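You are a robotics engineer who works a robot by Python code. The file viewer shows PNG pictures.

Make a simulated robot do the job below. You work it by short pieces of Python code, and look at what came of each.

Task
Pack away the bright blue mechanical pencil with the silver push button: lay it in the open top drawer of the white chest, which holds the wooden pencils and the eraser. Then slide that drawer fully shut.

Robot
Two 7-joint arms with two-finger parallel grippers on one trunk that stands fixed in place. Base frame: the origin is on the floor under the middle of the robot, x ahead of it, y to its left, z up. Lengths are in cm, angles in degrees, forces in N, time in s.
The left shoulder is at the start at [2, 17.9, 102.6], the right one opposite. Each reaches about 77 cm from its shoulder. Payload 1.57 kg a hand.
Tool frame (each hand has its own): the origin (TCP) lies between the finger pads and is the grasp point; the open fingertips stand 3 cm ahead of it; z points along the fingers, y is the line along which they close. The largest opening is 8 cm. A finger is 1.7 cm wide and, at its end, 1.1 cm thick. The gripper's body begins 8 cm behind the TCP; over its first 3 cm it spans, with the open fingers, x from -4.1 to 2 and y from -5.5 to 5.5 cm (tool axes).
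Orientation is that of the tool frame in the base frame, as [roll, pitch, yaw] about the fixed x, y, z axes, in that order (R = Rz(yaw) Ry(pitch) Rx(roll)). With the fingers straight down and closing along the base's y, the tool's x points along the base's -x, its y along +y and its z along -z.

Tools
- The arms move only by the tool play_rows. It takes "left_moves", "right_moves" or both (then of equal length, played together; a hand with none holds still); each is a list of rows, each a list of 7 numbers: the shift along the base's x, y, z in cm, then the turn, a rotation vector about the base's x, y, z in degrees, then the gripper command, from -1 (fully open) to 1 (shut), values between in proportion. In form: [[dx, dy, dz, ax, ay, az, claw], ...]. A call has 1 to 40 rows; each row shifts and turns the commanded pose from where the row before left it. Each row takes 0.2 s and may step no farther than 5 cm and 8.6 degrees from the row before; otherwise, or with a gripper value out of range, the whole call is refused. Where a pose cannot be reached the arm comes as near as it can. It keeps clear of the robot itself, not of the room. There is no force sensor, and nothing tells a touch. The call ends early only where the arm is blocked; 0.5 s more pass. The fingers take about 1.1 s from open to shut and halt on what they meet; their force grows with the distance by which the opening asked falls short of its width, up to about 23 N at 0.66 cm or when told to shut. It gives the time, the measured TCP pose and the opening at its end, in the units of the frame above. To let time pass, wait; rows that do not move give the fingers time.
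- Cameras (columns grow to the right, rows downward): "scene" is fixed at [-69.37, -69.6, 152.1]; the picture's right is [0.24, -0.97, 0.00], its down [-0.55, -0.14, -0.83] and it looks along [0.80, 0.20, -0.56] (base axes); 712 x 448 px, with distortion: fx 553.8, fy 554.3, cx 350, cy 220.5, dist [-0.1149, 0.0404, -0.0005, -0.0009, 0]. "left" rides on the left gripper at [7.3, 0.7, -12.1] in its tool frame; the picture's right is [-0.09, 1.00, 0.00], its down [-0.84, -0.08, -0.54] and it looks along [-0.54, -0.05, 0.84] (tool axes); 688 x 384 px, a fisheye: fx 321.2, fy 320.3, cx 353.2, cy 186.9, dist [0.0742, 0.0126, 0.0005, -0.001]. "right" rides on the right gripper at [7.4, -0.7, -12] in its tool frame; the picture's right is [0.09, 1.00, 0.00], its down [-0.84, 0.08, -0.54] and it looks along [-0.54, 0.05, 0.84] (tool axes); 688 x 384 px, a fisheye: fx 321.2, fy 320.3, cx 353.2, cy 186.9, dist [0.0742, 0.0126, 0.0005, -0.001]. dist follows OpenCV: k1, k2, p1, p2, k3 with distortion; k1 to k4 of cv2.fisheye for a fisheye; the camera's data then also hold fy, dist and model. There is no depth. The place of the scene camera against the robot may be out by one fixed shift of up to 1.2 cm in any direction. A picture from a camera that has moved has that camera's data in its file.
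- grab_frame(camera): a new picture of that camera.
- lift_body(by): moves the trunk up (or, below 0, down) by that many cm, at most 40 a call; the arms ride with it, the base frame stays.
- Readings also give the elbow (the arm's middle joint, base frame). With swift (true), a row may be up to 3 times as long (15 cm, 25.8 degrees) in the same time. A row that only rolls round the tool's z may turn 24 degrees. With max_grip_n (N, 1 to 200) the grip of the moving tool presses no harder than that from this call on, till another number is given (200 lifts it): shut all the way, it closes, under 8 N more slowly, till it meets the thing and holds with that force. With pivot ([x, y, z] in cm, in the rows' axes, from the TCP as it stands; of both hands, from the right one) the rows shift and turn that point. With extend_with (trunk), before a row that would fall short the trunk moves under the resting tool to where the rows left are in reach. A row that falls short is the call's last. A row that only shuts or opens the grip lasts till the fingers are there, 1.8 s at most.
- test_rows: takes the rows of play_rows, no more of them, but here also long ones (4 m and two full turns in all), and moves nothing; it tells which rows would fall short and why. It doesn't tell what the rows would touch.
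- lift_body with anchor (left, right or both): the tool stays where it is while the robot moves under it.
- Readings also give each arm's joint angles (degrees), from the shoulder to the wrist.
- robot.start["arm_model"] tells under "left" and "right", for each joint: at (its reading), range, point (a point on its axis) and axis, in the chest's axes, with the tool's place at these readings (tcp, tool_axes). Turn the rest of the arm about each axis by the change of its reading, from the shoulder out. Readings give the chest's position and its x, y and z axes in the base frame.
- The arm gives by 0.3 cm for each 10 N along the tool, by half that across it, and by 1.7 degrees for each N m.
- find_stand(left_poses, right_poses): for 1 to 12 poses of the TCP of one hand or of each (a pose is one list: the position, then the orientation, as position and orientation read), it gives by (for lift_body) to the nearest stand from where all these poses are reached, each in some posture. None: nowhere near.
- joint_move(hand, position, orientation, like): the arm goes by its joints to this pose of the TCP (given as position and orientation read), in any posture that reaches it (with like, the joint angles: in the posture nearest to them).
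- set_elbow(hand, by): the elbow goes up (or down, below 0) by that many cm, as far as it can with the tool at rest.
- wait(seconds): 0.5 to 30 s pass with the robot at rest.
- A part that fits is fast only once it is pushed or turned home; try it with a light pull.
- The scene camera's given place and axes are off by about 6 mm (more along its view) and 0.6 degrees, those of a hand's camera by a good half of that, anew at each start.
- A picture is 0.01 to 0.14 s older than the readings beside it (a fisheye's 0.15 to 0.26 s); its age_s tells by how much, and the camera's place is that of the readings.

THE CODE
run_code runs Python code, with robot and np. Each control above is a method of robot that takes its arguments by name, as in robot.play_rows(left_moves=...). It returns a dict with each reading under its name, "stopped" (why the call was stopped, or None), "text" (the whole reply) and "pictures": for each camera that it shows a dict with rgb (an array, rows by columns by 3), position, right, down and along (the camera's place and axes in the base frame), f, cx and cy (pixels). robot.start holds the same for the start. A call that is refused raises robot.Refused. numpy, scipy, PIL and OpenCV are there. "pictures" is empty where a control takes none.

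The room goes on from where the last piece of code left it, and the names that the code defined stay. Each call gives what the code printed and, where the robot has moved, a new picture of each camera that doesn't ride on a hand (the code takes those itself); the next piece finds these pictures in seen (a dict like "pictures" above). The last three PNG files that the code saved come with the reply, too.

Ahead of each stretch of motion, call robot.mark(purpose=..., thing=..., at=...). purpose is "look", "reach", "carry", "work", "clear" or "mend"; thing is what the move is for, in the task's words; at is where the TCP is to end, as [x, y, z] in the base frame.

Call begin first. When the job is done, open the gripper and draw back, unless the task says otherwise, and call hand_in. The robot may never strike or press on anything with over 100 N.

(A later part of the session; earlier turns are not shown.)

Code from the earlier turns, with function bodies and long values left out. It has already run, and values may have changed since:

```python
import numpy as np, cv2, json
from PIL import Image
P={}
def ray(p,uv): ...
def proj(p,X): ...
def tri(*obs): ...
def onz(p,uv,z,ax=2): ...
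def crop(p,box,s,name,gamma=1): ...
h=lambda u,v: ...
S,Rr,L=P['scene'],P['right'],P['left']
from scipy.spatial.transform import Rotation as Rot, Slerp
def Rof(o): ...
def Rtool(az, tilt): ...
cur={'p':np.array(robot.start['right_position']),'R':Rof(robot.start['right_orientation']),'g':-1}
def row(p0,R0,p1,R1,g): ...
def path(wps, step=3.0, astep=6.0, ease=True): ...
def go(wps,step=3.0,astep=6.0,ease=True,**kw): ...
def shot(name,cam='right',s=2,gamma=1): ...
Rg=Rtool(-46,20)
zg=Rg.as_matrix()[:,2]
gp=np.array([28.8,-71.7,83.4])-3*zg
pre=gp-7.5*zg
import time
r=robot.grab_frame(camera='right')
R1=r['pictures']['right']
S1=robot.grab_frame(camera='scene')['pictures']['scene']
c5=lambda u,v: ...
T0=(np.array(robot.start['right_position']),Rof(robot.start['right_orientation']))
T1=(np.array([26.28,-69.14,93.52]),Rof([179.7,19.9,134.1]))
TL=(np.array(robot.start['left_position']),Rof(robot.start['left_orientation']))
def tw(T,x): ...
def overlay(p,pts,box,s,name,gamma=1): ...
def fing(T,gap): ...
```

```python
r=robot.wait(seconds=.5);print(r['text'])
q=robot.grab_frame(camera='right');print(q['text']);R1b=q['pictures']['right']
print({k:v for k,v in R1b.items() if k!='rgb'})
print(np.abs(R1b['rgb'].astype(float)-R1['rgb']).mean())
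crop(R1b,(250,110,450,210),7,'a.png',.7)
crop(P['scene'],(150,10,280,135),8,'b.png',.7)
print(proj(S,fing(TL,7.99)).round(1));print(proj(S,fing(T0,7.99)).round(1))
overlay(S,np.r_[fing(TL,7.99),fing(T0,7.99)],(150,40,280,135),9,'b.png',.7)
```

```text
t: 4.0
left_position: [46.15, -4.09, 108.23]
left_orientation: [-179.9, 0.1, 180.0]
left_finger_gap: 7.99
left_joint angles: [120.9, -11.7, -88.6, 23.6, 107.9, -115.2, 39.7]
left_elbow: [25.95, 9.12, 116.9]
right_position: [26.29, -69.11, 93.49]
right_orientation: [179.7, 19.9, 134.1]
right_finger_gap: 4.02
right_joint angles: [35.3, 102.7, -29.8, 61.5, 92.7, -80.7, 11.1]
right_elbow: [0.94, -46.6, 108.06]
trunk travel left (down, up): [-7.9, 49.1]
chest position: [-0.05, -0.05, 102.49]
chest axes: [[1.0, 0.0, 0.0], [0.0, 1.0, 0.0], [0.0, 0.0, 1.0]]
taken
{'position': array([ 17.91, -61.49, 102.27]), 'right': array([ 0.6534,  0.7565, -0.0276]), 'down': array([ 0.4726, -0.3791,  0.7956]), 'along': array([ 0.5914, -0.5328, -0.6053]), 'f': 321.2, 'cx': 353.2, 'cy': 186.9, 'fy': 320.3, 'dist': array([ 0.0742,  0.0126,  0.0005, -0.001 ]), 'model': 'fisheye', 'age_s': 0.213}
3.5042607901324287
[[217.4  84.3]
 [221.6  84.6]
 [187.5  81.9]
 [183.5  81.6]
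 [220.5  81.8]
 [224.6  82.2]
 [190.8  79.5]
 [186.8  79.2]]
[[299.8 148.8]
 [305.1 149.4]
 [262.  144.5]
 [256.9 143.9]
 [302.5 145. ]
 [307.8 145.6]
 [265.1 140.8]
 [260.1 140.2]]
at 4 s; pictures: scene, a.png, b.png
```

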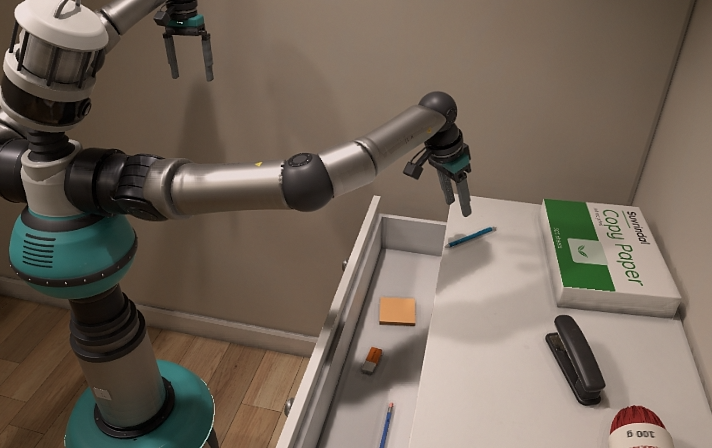

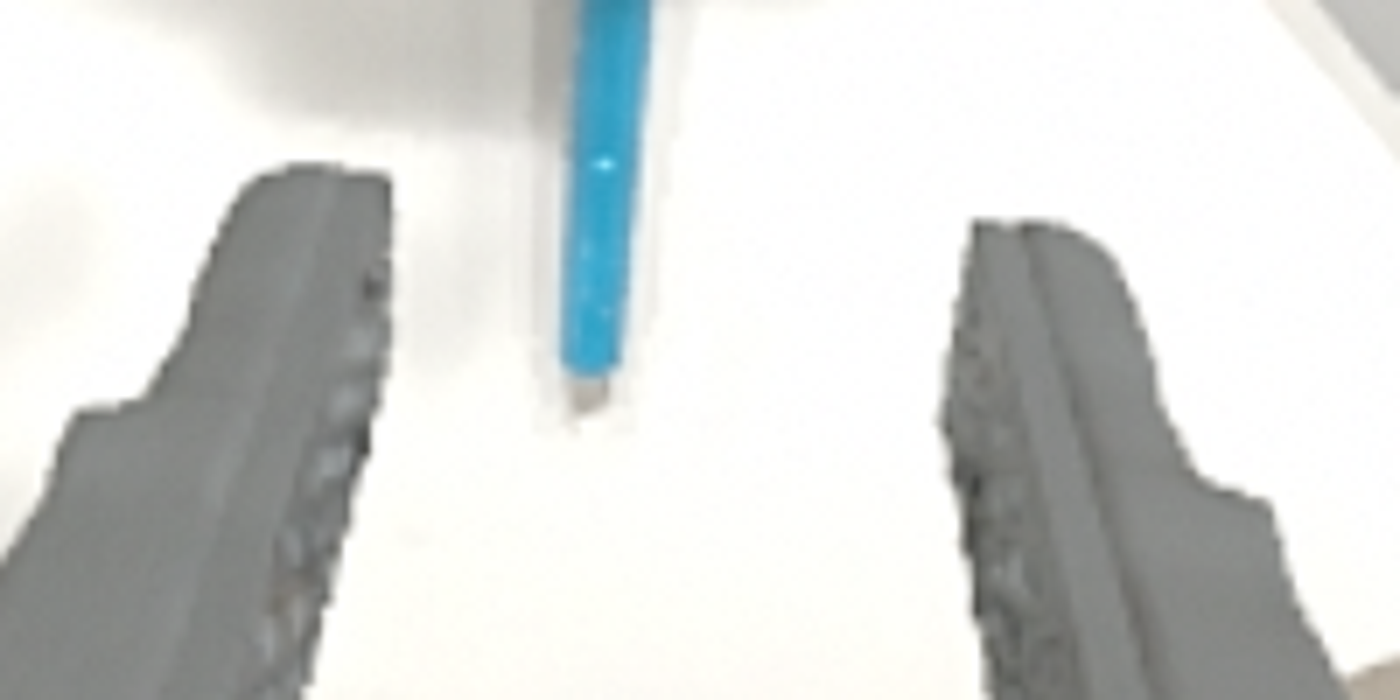

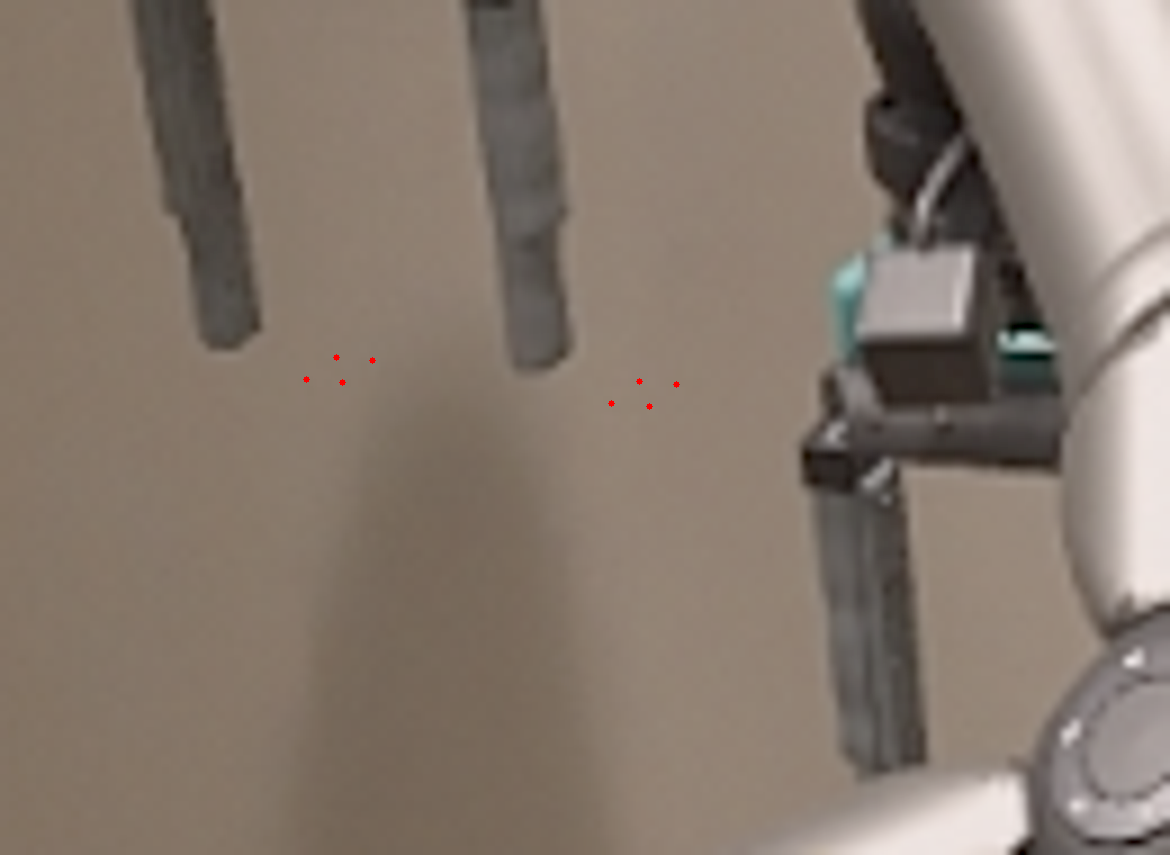

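```python
R1=R1b;T1=(np.array([26.29,-69.11,93.49]),Rof([179.7,19.9,134.1]))
S1=robot.grab_frame(camera='scene')['pictures']['scene']
def tiles(items,name,half=12,s=12,cols=5):
    W=2*half*s;rows=(len(items)+cols-1)//cols
    out=np.zeros((rows*(W+4),cols*(W+4),3),np.uint8)
    for i,(lab,p,uv,gm) in enumerate(items):
        M=np.array([[s,0,W/2-uv[0]*s],[0,s,W/2-uv[1]*s]],float)
        t=cv2.warpAffine(p['rgb'],M,(W,W),flags=cv2.INTER_CUBIC)
        t=np.ascontiguousarray((255*(t/255.)**gm).astype(np.uint8))
        cv2.circle(t,(W//2,W//2),2,(255,0,0),-1)
        cv2.putText(t,lab,(3,16),0,.55,(255,0,255),1)
        out[(i//cols)*(W+4):(i//cols)*(W+4)+W,(i%cols)*(W+4):(i%cols)*(W+4)+W]=t
    Image.fromarray(out).save(name)
cams={'S':S,'R0':Rr,'R1':R1,'L':L}
obs={
'tip':{'S':(444,247.5),'R0':(74.2,70.2),'R1':(344.3,20.3)},
'cone':{'S':(449.3,244.7),'R0':(68.6,78.6),'R1':(342.7,42)},
'bend':{'S':(491.5,228.4),'R0':(42.6,136),'R1':(334,163)},
'top':{'S':(451.6,192.8),'R0':(116.8,211.4),'R1':(488.3,186.8)},
'topl':{'R0':(122.2,204.4),'R1':(485.8,173.3)},
'papb':{'R0':(19.2,174),'R1':(314.3,228.3)},
'fo':{'S':(374,194.8),'R1':(645.8,82.8),'L':(72.8,109.3)},
'fi':{'S':(380.2,195.8),'R1':(631.5,90),'L':(66.3,111.3)},
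'box':{'S':(381.6,216.6),'R1':(597.8,46.3)},
'g1':{'S':(563.8,286.8),'R1':(42.3,137.3)},
'g2':{'S':(542.8,199.3),'R1':(311.8,264.8)},
'pb1':{'S':(556.8,305.5),'R1':(74,98.5)},
}
it=[(k+' '+c,cams[c],uv,1.5 if c!='S' else 1) for k,v in obs.items() for c,uv in v.items()]
tiles(it[:15],'a.png');tiles(it[15:],'b.png')
```

```text
at 4 s; pictures: a.png, b.png
```

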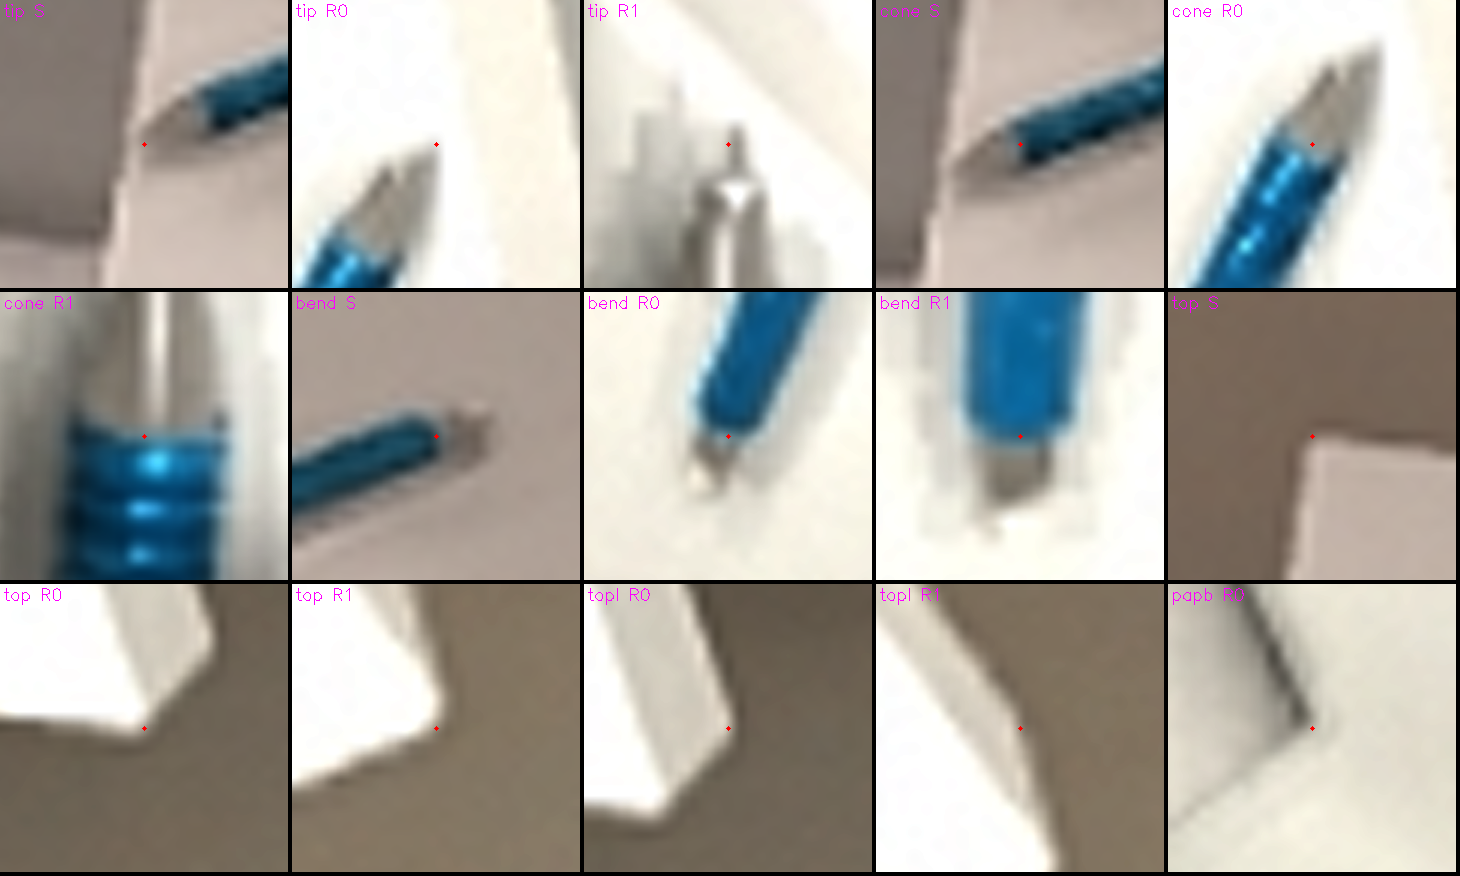

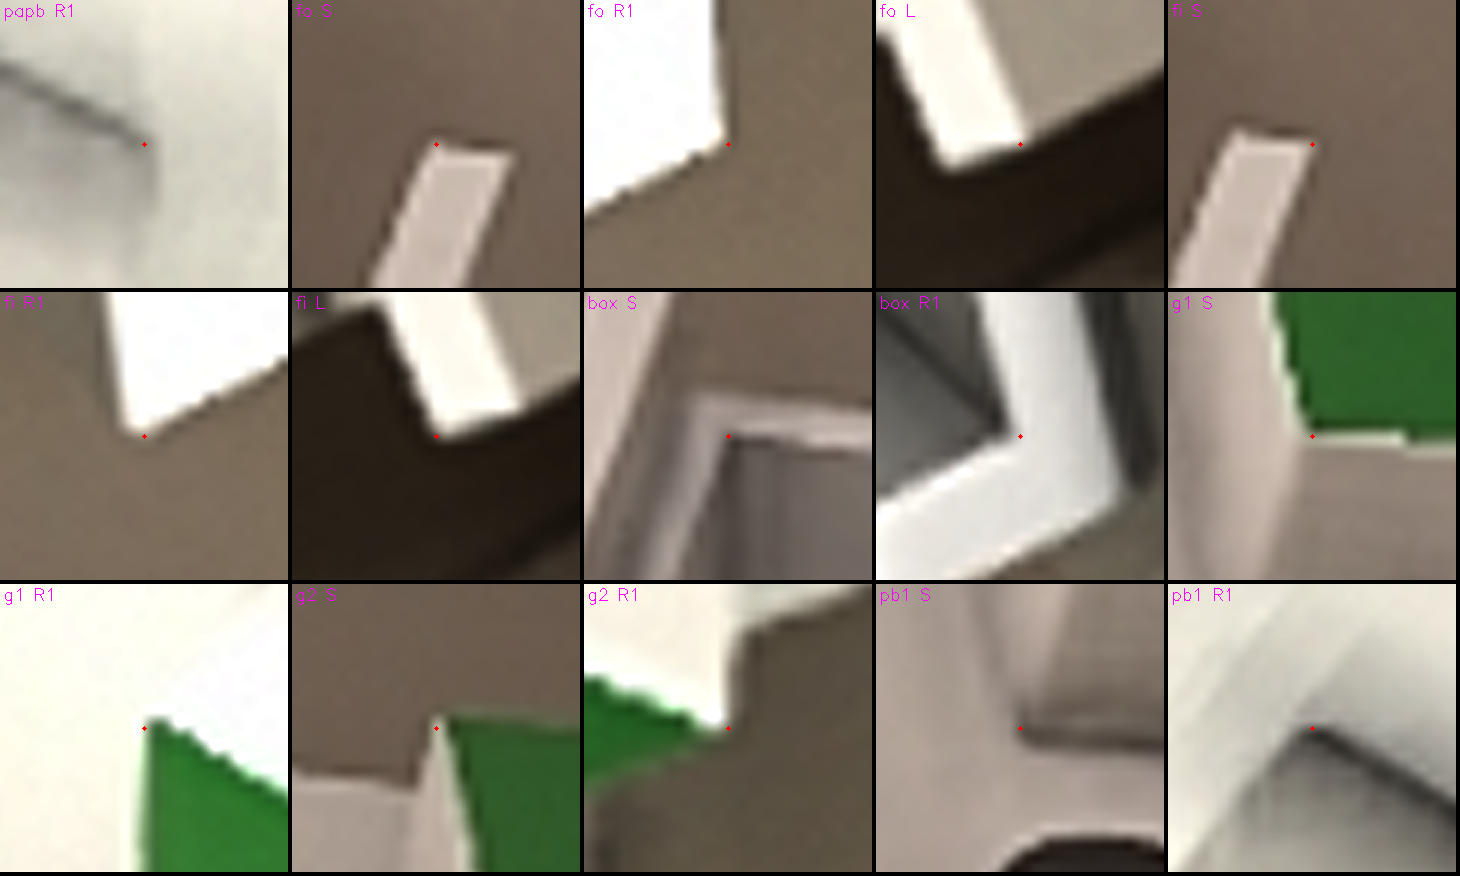

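```python
from scipy.optimize import least_squares
obs={
'cone':{'S':(449.0,244.7),'R0':(68.4,78.7),'R1':(343.1,40.9)},
'bend':{'S':(491.5,228.3),'R0':(42.4,135.3),'R1':(334,162.2)},
'top':{'S':(451.3,192.8),'R0':(116.6,212.2),'R1':(489,186.4)},
'topl':{'R0':(122.7,204.8),'R1':(485.6,172.5)},
'papb':{'R0':(19.0,173.6),'R1':(314.5,228.0)},
'fo':{'S':(373.7,195),'R1':(645.7,82.7),'L':(73.3,109.0)},
'fi':{'S':(380.2,195.8),'R1':(630.2,90.2),'L':(66.5,111.6)},
'box':{'S':(381.6,216.6),'R1':(597,46.3)},
'g1':{'S':(563.2,286.3),'R1':(42.8,136.0)},
'g2':{'S':(543.3,198.3),'R1':(311.0,265)},
'pb1':{'S':(556.8,306.3),'R1':(73.8,98.3)},
}
poses={'R0':T0,'R1':T1,'L':TL}
# fingertip sightings: (camera, pose key, tool point, pixel, sigma)
fobs=[('R0','R0',[.85,-4.13,3],(267.2,131.5),1.5),('R0','R0',[.85,4.13,3],(426.3,144.7),1.5),
      ('R1','R1',[.85,-2.15,3],(305.3,134.6),1.5),('R1','R1',[.85,2.15,3],(388.9,141.0),1.5),
      ('S','R1',[.85,-2.6,2.95],(465.4,216.3),.8),('S','R1',[-.85,-2.8,2.9],(471.5,212.8),.8),
      ('S','R1',[.85,2.15,3],(449.2,204.5),.8),('S','R1',[-.85,2.15,3],(454.8,200.2),.8),
      ('S','L',[0,-4.6,3],(209.6,79.3),.8),('S','L',[0,4.6,3],(174.9,76.9),.8)]
mount={'R':np.array([7.4,-.7,-12]),'L':np.array([7.3,.7,-12.1])}
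zrel={'top':0,'papb':0,'pb1':0,'cone':.5,'bend':.47}
def solve():
    names=list(obs);pk=list(poses)
    X0=np.array([tri(*[(cams[c],uv) for c,uv in obs[n].items()])[0] for n in names])
    def unpack(v):
        e={'S':v[0:6],'R':v[6:12],'L':v[12:18]};zt=v[18];dp=v[19:19+6*len(pk)].reshape(-1,6);X=v[19+6*len(pk):].reshape(-1,3)
        C={};TT={}
        for k,p in cams.items():
            A=np.stack([p['right'],p['down'],p['along']],1);ee=e[k[0]];pos=np.array(p['position'],float)
            if k in poses:
                d=dp[pk.index(k)];T=poses[k];dR=Rot.from_rotvec(d[3:],degrees=True)
                tc=pos-T[1].apply(mount[k[0]])
                TT[k]=((tc+T[0])/2+d[:3],dR*T[1]);pos=tw(TT[k],mount[k[0]]);A=dR.as_matrix()@A
            q=dict(p);q['position']=pos+A@ee[:3];A=A@Rot.from_rotvec(ee[3:],degrees=True).as_matrix()
            q['right'],q['down'],q['along']=A.T;C[k]=q
        return e,zt,dp,X,C,TT
    def res(v):
        e,zt,dp,X,C,TT=unpack(v);r=[e['S'][:3]/[.8,.8,1.0],e['S'][3:]/.5,e['R'][:3]/.25,e['R'][3:]/.3,e['L'][:3]/.25,e['L'][3:]/.3,dp[:,:3].ravel()/.1,dp[:,3:].ravel()/.15]
        for n,x in zip(names,X):
            for c,uv in obs[n].items(): r.append((proj(C[c],x)[0]-uv)/.6)
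            if n in zrel: r.append([(x[2]-zt-zrel[n])/.08])
        for c,k,x,uv,sg in fobs: r.append((proj(C[c],tw(TT[k],x))[0]-uv)/sg)
        return np.concatenate(r)
    v0=np.r_[np.zeros(18),82,np.zeros(6*len(pk)),X0.ravel()]
    s=least_squares(res,v0);e,zt,dp,X,C,TT=unpack(s.x)
    cov=np.linalg.inv(s.jac.T@s.jac)
    print('cost',round(2*s.cost,1),'dof',len(s.fun)-len(s.x),'ztop',round(zt,2),'+-',round(np.sqrt(cov[18,18]),2))
    for k in e: print(k,e[k].round(2))
    print(dp.round(2))
    for n,x in zip(names,X): print(n,x.round(2),[(c,(proj(C[c],x)[0]-uv).round(1).tolist()) for c,uv in obs[n].items()])
    return e,zt,dict(zip(names,X)),C,TT
E,zt,X,C,TT=solve()
```

```text
cost 20.7 dof 45 ztop 82.26 +- 0.18
S [-0.    0.36  1.31 -0.07  0.88  0.1 ]
R [ 0.33 -0.02  0.04  0.25  0.12  0.22]
L [ 0.04 -0.14  0.01  0.14  0.06  0.18]
[[-0.04 -0.02 -0.01 -0.01  0.06 -0.04]
 [ 0.05 -0.03  0.    0.03 -0.03  0.01]
 [-0.02  0.04  0.02  0.03  0.02 -0.03]]
cone [ 24.98 -68.66  82.74] [('S', [-0.3, -0.0]), ('R0', [-0.1, -0.0]), ('R1', [-0.0, 0.1])]
bend [ 33.27 -77.27  82.73] [('S', [0.1, -0.3]), ('R0', [0.1, -0.0]), ('R1', [-0.0, -0.1])]
top [ 46.62 -67.6   82.26] [('S', [0.5, -0.1]), ('R0', [0.0, -0.3]), ('R1', [0.3, 0.1])]
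topl [ 46.53 -67.54  80.42] [('R0', [-0.0, 0.0]), ('R1', [-0.0, -0.0])]
papb [ 40.92 -87.96  82.27] [('R0', [-0.0, 0.2]), ('R1', [-0.1, -0.1])]
fo [ 45.68 -48.74  79.38] [('S', [-0.3, -0.2]), ('R1', [-0.1, -0.1]), ('L', [-0.1, 0.1])]
fi [ 45.75 -50.47  79.35] [('S', [0.1, -0.1]), ('R1', [0.0, 0.1]), ('L', [0.1, -0.3])]
box [ 41.6  -51.67  76.1 ] [('S', [-0.1, -0.1]), ('R1', [-0.0, -0.0])]
g1 [ 11.31 -89.83  87.23] [('S', [0.0, -0.0]), ('R1', [0.0, -0.0])]
g2 [ 40.81 -87.79  87.37] [('S', [0.0, -0.1]), ('R1', [-0.0, -0.0])]
pb1 [ 11.37 -89.81  82.29] [('S', [0.0, 0.2]), ('R1', [0.1, -0.0])]
at 4 s; pictures: none, as the robot has not moved
```

```python
off=TT['R1'][0]-cur['p'];print(off)
tipc=np.array([29.0,-72.85,82.62])
gp=tipc-3*zg
robot.mark(purpose='reach',thing='bright blue mechanical pencil',at=[float(v) for v in gp])
r=go([(gp-off-2.5*zg,Rg,0.1),(gp-off,Rg,0.1)],step=1.5)
print('want',gp)
def corr(p,k='R'):
    ee=E[k];A=np.stack([p['right'],p['down'],p['along']],1);q=dict(p)
    q['position']=p['position']+A@ee[:3];A=A@Rot.from_rotvec(ee[3:],degrees=True).as_matrix()
    q['right'],q['down'],q['along']=A.T;return q
R2=robot.grab_frame(camera='right')['pictures']['right']
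T2=(np.array(r['right_position']),Rof(r['right_orientation']))
print('cam tcp',R2['position']-T2[1].apply(mount['R']))
overlay(corr(R2),[X['cone'],X['bend'],X['top'],X['papb'],X['pb1']],(0,0,688,384),2,'a.png',1.2)
S2=robot.grab_frame(camera='scene')['pictures']['scene']
crop(S2,(430,190,520,270),11,'b.png')
```

```text
[-0.03966377  0.09257304  0.23490341]
8 rows; stopped None pos [28.53, -72.18, 85.28] aim [ 28.33 -72.2   85.2 ] ori [-179.9, 19.7, 134.3] gap 3.67 joints [36.2, 86.0, -21.4, 45.9, 76.2, -78.6, 2.6] elbow [5.94, -47.08, 101.53] chest [-0.04, -0.06, 102.49]
want [ 28.28723853 -72.1119139   85.43907786]
cam tcp [ 28.62724473 -72.13725432  85.24572536]
at 6 s; pictures: scene, a.png, b.png
```

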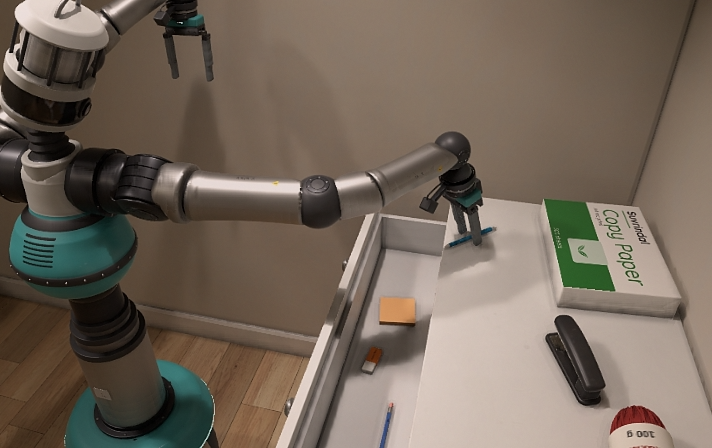

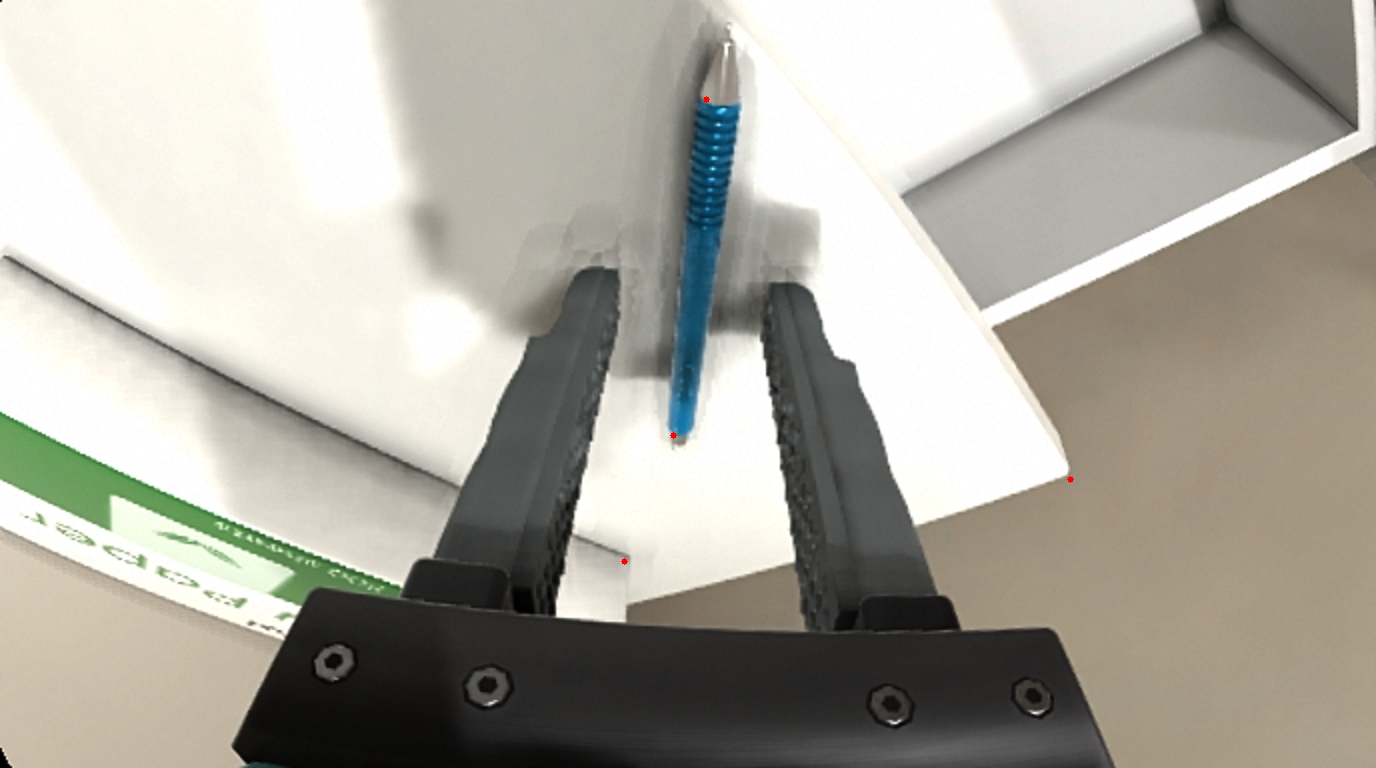

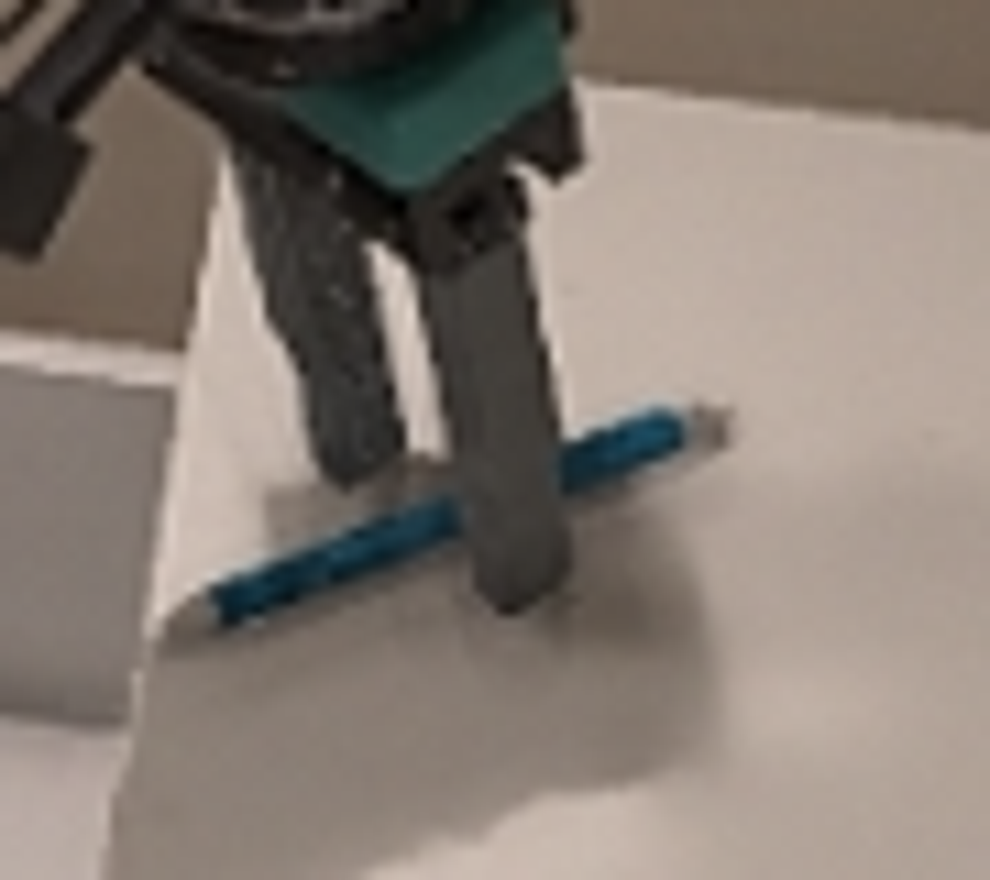

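```python
r=robot.play_rows(right_moves=[[0,0,0,0,0,0,1]],max_grip_n=15);cur['g']=1
print(r['text'])
R3=shot('r3',gamma=1.2)
T3=(np.array(r['right_position']),Rof(r['right_orientation']))
print('cam tcp',R3['position']-T3[1].apply(mount['R']))
```

```text
t: 7.5
left_position: [46.15, -4.08, 108.23]
left_orientation: [-179.9, 0.1, 180.0]
left_finger_gap: 7.99
left_joint angles: [120.9, -11.7, -88.6, 23.6, 107.9, -115.2, 39.7]
left_elbow: [25.83, 8.98, 116.95]
right_position: [28.52, -72.18, 85.32]
right_orientation: [-179.9, 19.7, 134.4]
right_finger_gap: 0.83
right_joint angles: [36.1, 86.1, -21.4, 46.0, 76.3, -78.5, 2.7]
right_elbow: [5.94, -47.08, 101.53]
right joints allow a turn about the tool's z of: [170.0, -170.0]
trunk travel left (down, up): [-7.9, 49.1]
chest position: [-0.05, -0.05, 102.49]
chest axes: [[1.0, 0.0, 0.0], [0.0, 1.0, 0.0], [0.0, 0.0, 1.0]]
cam tcp [ 28.62016037 -72.11297107  85.28572536]
at 8 s; pictures: scene, r3.png
```

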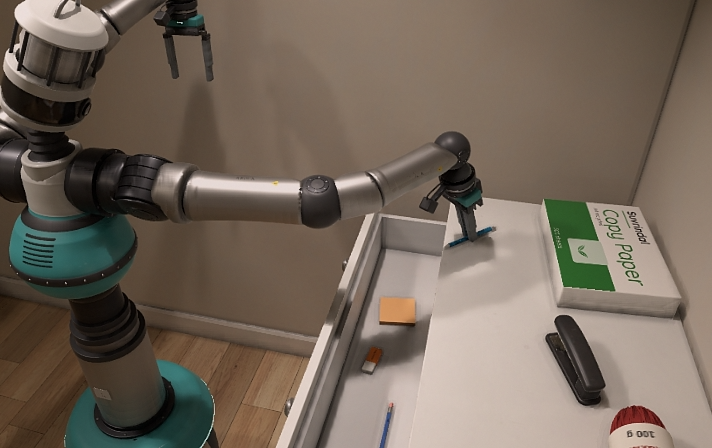

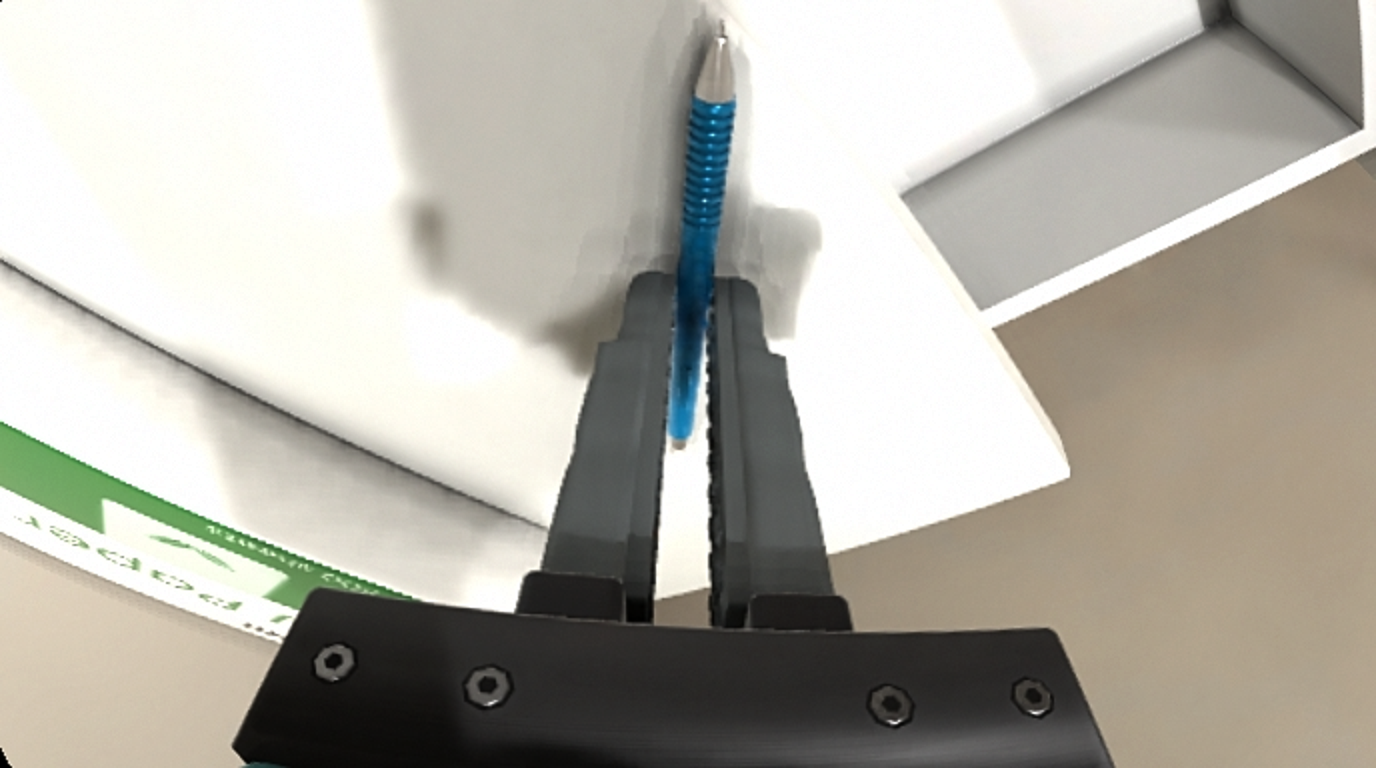

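```python
CS=C['S'];c5s=lambda u,v:(260+(u+.5)/5-.5,180+(v+.5)/5-.5)
print('top edge',[onz(CS,uv,zt) for uv in[c5s(958,68),c5s(905,400),c5s(830,800),c5s(745,1335)]])
print('front top outer',[onz(CS,uv,79.37) for uv in[c5s(571,77),c5s(315,745),c5s(80,1338)]])
print('floor/side edge R0',[onz(C['R0'],uv,41.6,0) for uv in[c5(560,697),c5(800,707),c5(1030,718)]])
print('floor/side edge S',[onz(CS,uv,41.6,0) for uv in[c5s(630,344),c5s(900,380)]])
print('floor/side edge R2',[onz(corr(R2),uv,41.6,0) for uv in[h(905,195),h(1060,110),h(1226,20)]])
print('floor/side edge R1',[onz(C['R1'],uv,41.6,0) for uv in[h(845,168),h(1000,75),h(1110,17)]])
print('note',tri((CS,c5s(777,593)),(C['R0'],c5(800,224))))
print('knob',tri((CS,c5s(428,428)),(C['R0'],c5(1250,360))), tri((C['L'],h(228,10)),(C['R0'],c5(1250,360))))
for zf in [68.2]:
    print('note',[onz(CS,uv,zf+1) for uv in[c5s(602,587),c5s(777,593),c5s(776,712),c5s(597,707)]])
    print('marker',[onz(C['R0'],uv,zf+.9) for uv in[c5(568,200),c5(600,580)]])
    print('eraser',onz(CS,c5s(560,895),zf+1),'pencil',onz(CS,c5s(656,1115),zf+.4))
print('knob2',onz(CS,c5s(150,1135),72))
tiles([('S',S,c5s(608,343),.8),('S',S,c5s(900,380),.8),('R0',Rr,c5(800,707),1.3),('R2',R2,h(1226,20),1),('R2',R2,h(905,195),1)],'a.png')
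```

```text
top edge [array([ 46.36, -67.48,  82.26]), array([ 20.23, -67.52,  82.26]), array([ -2.14, -67.26,  82.26]), array([-23.04, -67.54,  82.26])]
front top outer [array([ 45.64, -48.86,  79.37]), array([ -1.01, -48.88,  79.37]), array([-25.78, -48.7 ,  79.37])]
floor/side edge R0 [array([ 41.6 , -78.36,  66.31]), array([ 41.6 , -66.9 ,  66.36]), array([ 41.6 , -57.22,  66.37])]
floor/side edge S [array([ 41.6 , -53.11,  66.66]), array([ 41.6 , -66.7 ,  66.89])]
floor/side edge R2 [array([ 41.6 , -69.99,  66.89]), array([ 41.6 , -61.13,  66.85]), array([ 41.6 , -51.93,  66.69])]
floor/side edge R1 [array([ 41.6 , -70.72,  66.76]), array([ 41.6 , -59.32,  66.54]), array([ 41.6 , -51.94,  66.88])]
note (array([ 23.5 , -62.91,  67.9 ]), [0.09, 0.09])
knob (array([ 26.97, -46.34,  71.52]), [0.14, 0.14]) (array([ 30.12, -50.51,  58.41]), [0.07, 0.07])
note [array([ 20.75, -55.56,  69.2 ]), array([ 22.16, -63.07,  69.2 ]), array([ 14.9 , -64.05,  69.2 ]), array([ 13.46, -56.75,  69.2 ])]
marker [array([ 22.07, -70.94,  69.1 ]), array([ 35.49, -72.61,  69.1 ])]
eraser [  3.07 -57.31  69.2 ] pencil [ -5.8  -62.68  68.6 ]
knob2 [-13.32 -46.28  72.  ]
at 8 s; pictures: a.png
```

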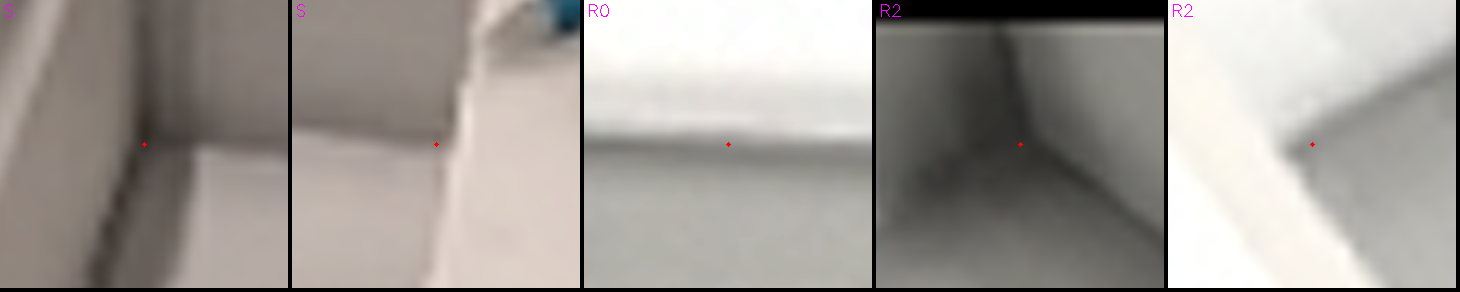

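```python
Rp=Rtool(0,20);zp=Rp.as_matrix()[:,2]
pl=np.array([32.6,-59.0,66.7+.35])-3*zp
wps=[(cur['p']+[-.2,.6,3.5],Rg,1),([29.2,-68,90.3],Rtool(-35,20),1),([31,-61,89.8],Rtool(-9,20),1),([pl[0],-59.2,87],Rp,1),(pl+[0,0,4],Rp,1)]
rows,_=path(wps,2.4,6);print(robot.test_rows(right_moves=rows)['text'])
robot.mark(purpose='carry',thing='bright blue mechanical pencil',at=[float(v) for v in pl])
r=go(wps,step=2.4)
R4=shot('r4',gamma=1.2);T4=(np.array(r['right_position']),Rof(r['right_orientation']))
print('cam tcp',R4['position']-T4[1].apply(mount['R']))
S4=robot.grab_frame(camera='scene')['pictures']['scene'];crop(S4,(300,130,500,350),5,'b.png')
```

```text
every row is in reach
17 rows; stopped None pos [31.53, -58.59, 74.02] aim [ 31.57 -59.    73.87] ori [179.9, 19.9, 179.9] gap 0.83 joints [36.3, 97.0, -63.1, 76.7, 112.3, -47.6, -26.9] elbow [2.18, -47.0, 104.38] chest [-0.05, -0.05, 102.49]
cam tcp [ 31.52350613 -58.5883306   74.10651711]
at 11 s; pictures: scene, r4.png, b.png
```

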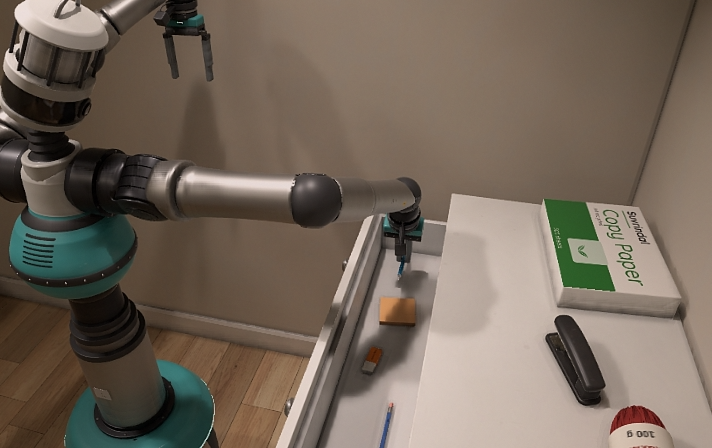

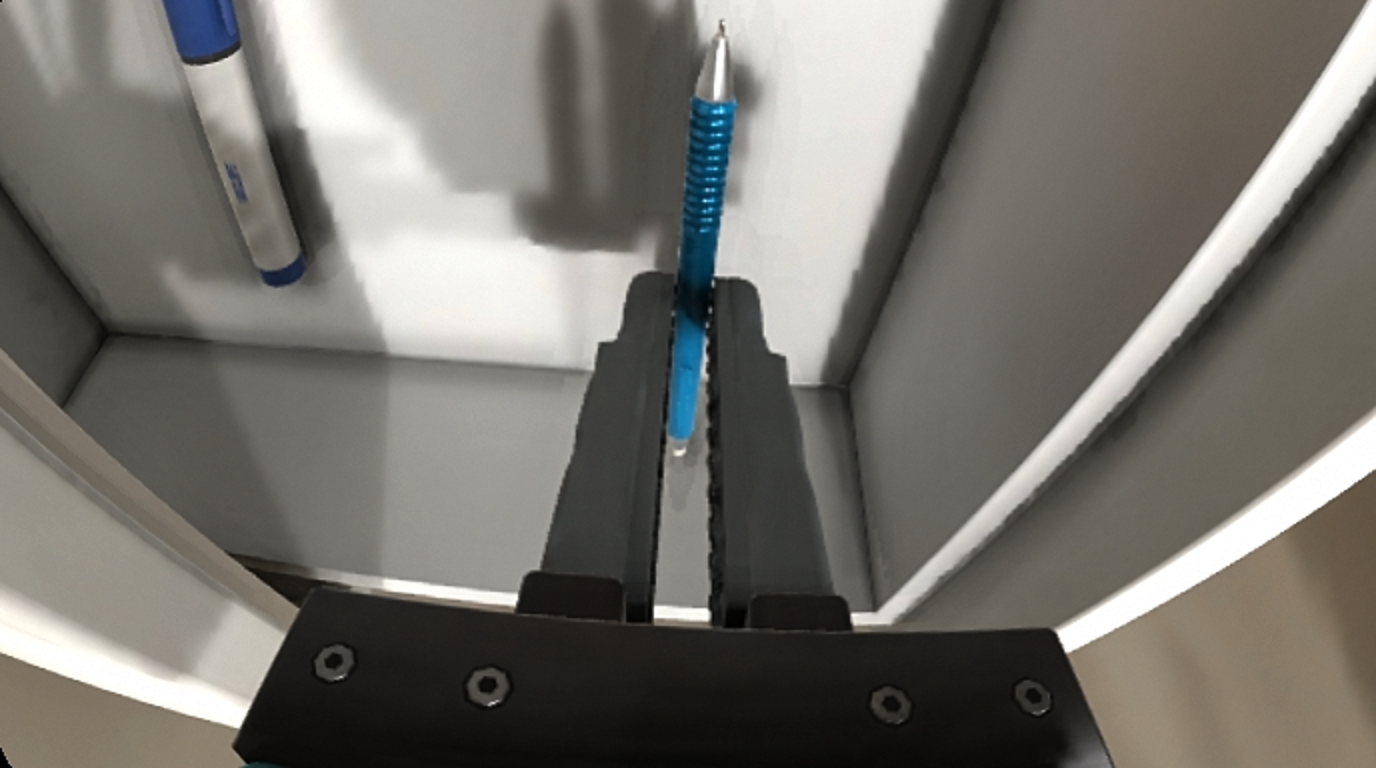

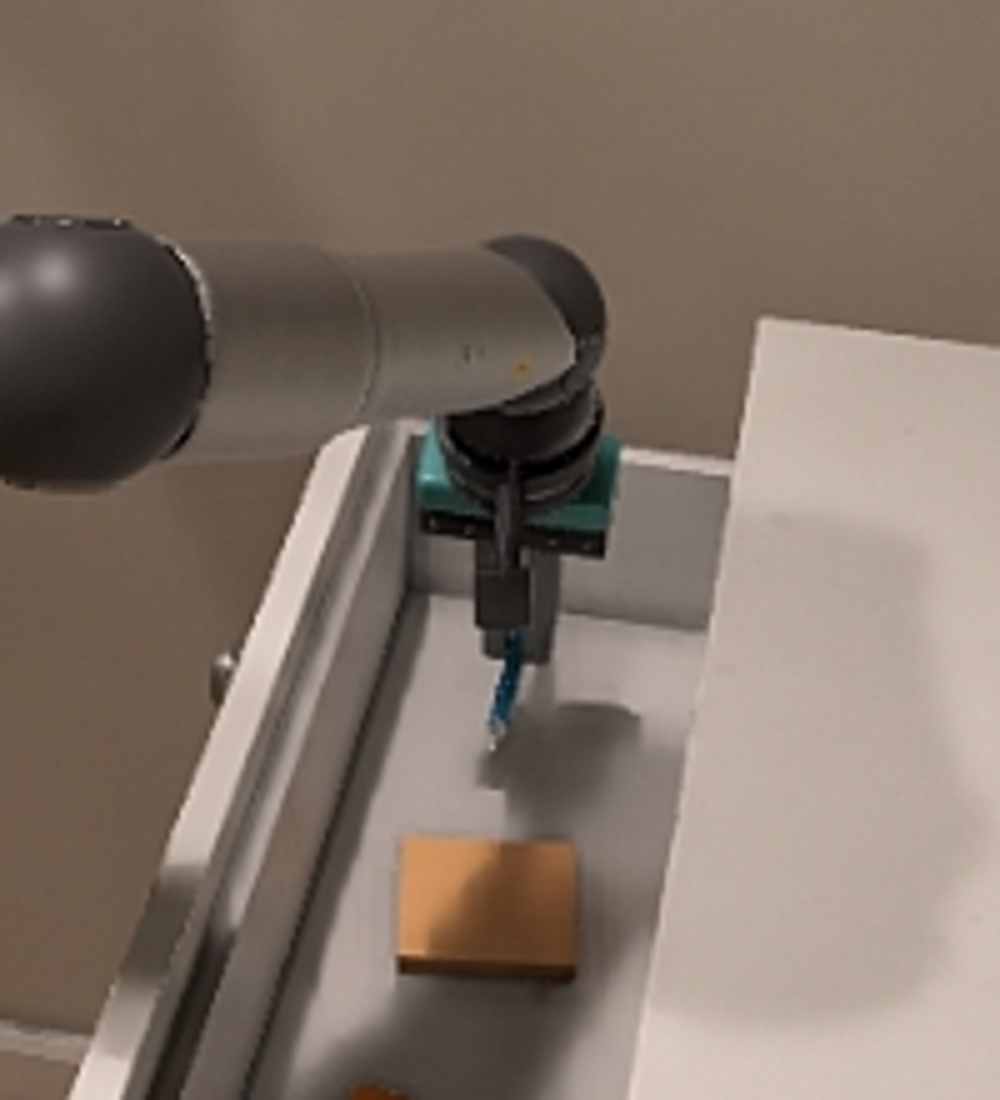

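```python
C4=corr(R4)
print('floor corner',tri((C4,h(847,386)),(corr(R2),h(1228,18)),(CS,c5s(608,343))))
print('edge',[onz(C4,uv,41.6,0) for uv in[h(108,334),h(385,353),h(590,371),h(847,386)]])
print('box corner',tri((C4,h(875,611)),(C['R1'],(597,46.3))))
print('marker end',tri((C4,h(284,277)),(C['R0'],c5(600,570))),'cap',tri((C4,h(213,57)),(C['R0'],c5(578,345))))
print('front floor edge',[onz(C4,uv,-51.67,1) for uv in[h(847,386),h(940,175),h(1000,5)]])
```

```text
floor corner (array([ 41.37, -51.87,  66.78]), [0.17, 0.09, 0.17])
edge [array([ 41.6 , -87.81,  66.71]), array([ 41.6 , -71.55,  66.61]), array([ 41.6 , -62.44,  66.76]), array([ 41.6 , -51.6 ,  66.56])]
box corner (array([ 41.32, -51.69,  76.39]), [0.09, 0.09])
marker end (array([ 35.39, -73.04,  68.37]), [0.06, 0.06]) cap (array([ 27.21, -72.36,  67.94]), [0.06, 0.06])
front floor edge [array([ 41.41, -51.67,  66.71]), array([ 30.34, -51.67,  67.16]), array([ 25.13, -51.67,  66.94])]
at 11 s; pictures: none, as the robot has not moved
```

```python
r=go([(cur['p']+[0,-.2,-4.1],Rp,1)],step=1.3)
if r['stopped'] is None:
    robot.mark(purpose='clear',thing='bright blue mechanical pencil',at=[31.5,-58.8,70.0])
    r=robot.play_rows(right_moves=[[0,0,0,0,0,0,.35]]);cur['g']=.35
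    print(r['right_position'],r['right_finger_gap'])
R5=shot('r5',gamma=1.1)
```

```text
6 rows; stopped None pos [31.67, -59.46, 70.03] aim [ 31.57 -59.2   69.77] ori [-179.9, 20.2, 180.0] gap 0.83 joints [34.4, 92.2, -65.7, 71.0, 114.8, -43.4, -31.3] elbow [3.88, -47.16, 101.88] chest [-0.08, -0.0, 102.5]
[31.6, -59.57, 69.83] 2.53
at 14 s; pictures: scene, r5.png
```

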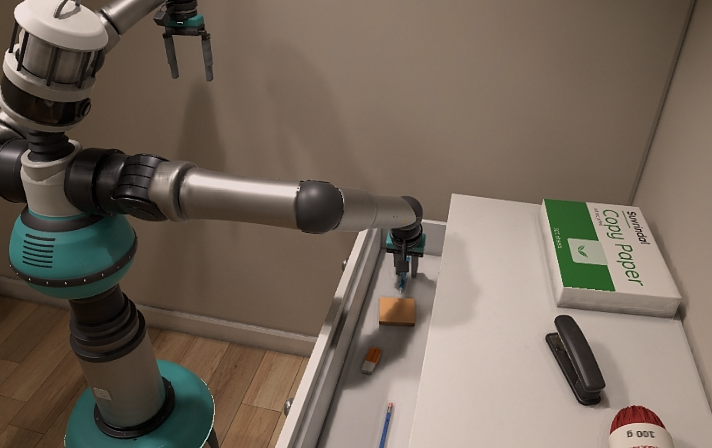

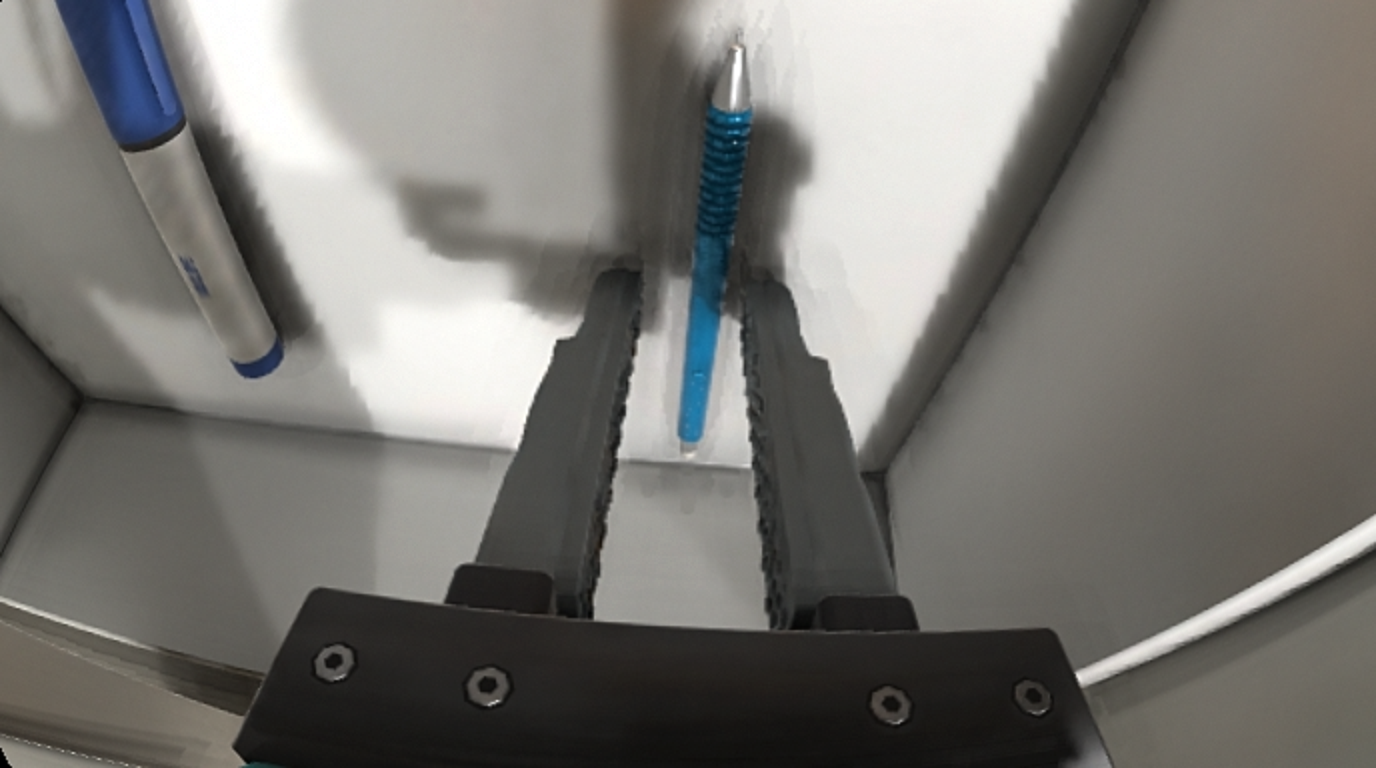

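```python
crop(L,(0,0,200,150),7,'a.png',1.2)
print([onz(C['L'],uv,45.7,0) for uv in[h(357,98),h(290,125),h(146,219),h(254,162)]])
for t,xp in[(35,17),(35,19),(30,17),(40,19)]:
    Rq=Rtool(-90,t)
    wps=[([31.3,-59.2,80],Rp,.35),([29,-57,85.5],Rtool(-20,22),.6),([23,-49,86],Rtool(-60,28),1),([xp+.5,-44.3,84],Rtool(-82,t-2),1),([xp,-44,77],Rq,1),([xp,-66.5,77],Rq,1)]
    rows,_=path(wps,3.5,7.5);print(t,xp,len(rows),robot.test_rows(right_moves=rows)['text'])
```

```text
[array([ 45.7 , -70.38,   2.07]), array([ 45.7 , -68.8 ,  27.64]), array([ 45.7 , -48.98,  79.26]), array([ 45.7 , -49.89,  62.33])]
35 17 25 right hand would fall short: row 15, 16 (row 15: joint 4 at its end (1 is at the shoulder); short by 1.8 cm and 5.0 degrees; another posture of the arm reaches the last pose; with extend_with the robot looks for a place from which the rows are in reach)
35 19 25 right hand would fall short: row 15, 16 (row 15: joint 4 at its end (1 is at the shoulder); short by 0.5 cm and 1.0 degrees; another posture of the arm reaches the last pose; with extend_with the robot looks for a place from which the rows are in reach)
30 17 25 right hand would fall short: row 15, 16 (row 15: joint 4 at its end (1 is at the shoulder); short by 0.6 cm and 1.0 degrees; another posture of the arm reaches the last pose; with extend_with the robot looks for a place from which the rows are in reach)
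40 19 25 right hand would fall short: row 15, 16 (row 15: joint 4 at its end (1 is at the shoulder); short by 1.4 cm and 5.0 degrees; another posture of the arm reaches the last pose; with extend_with the robot looks for a place from which the rows are in reach)
at 14 s; pictures: scene, a.png
```

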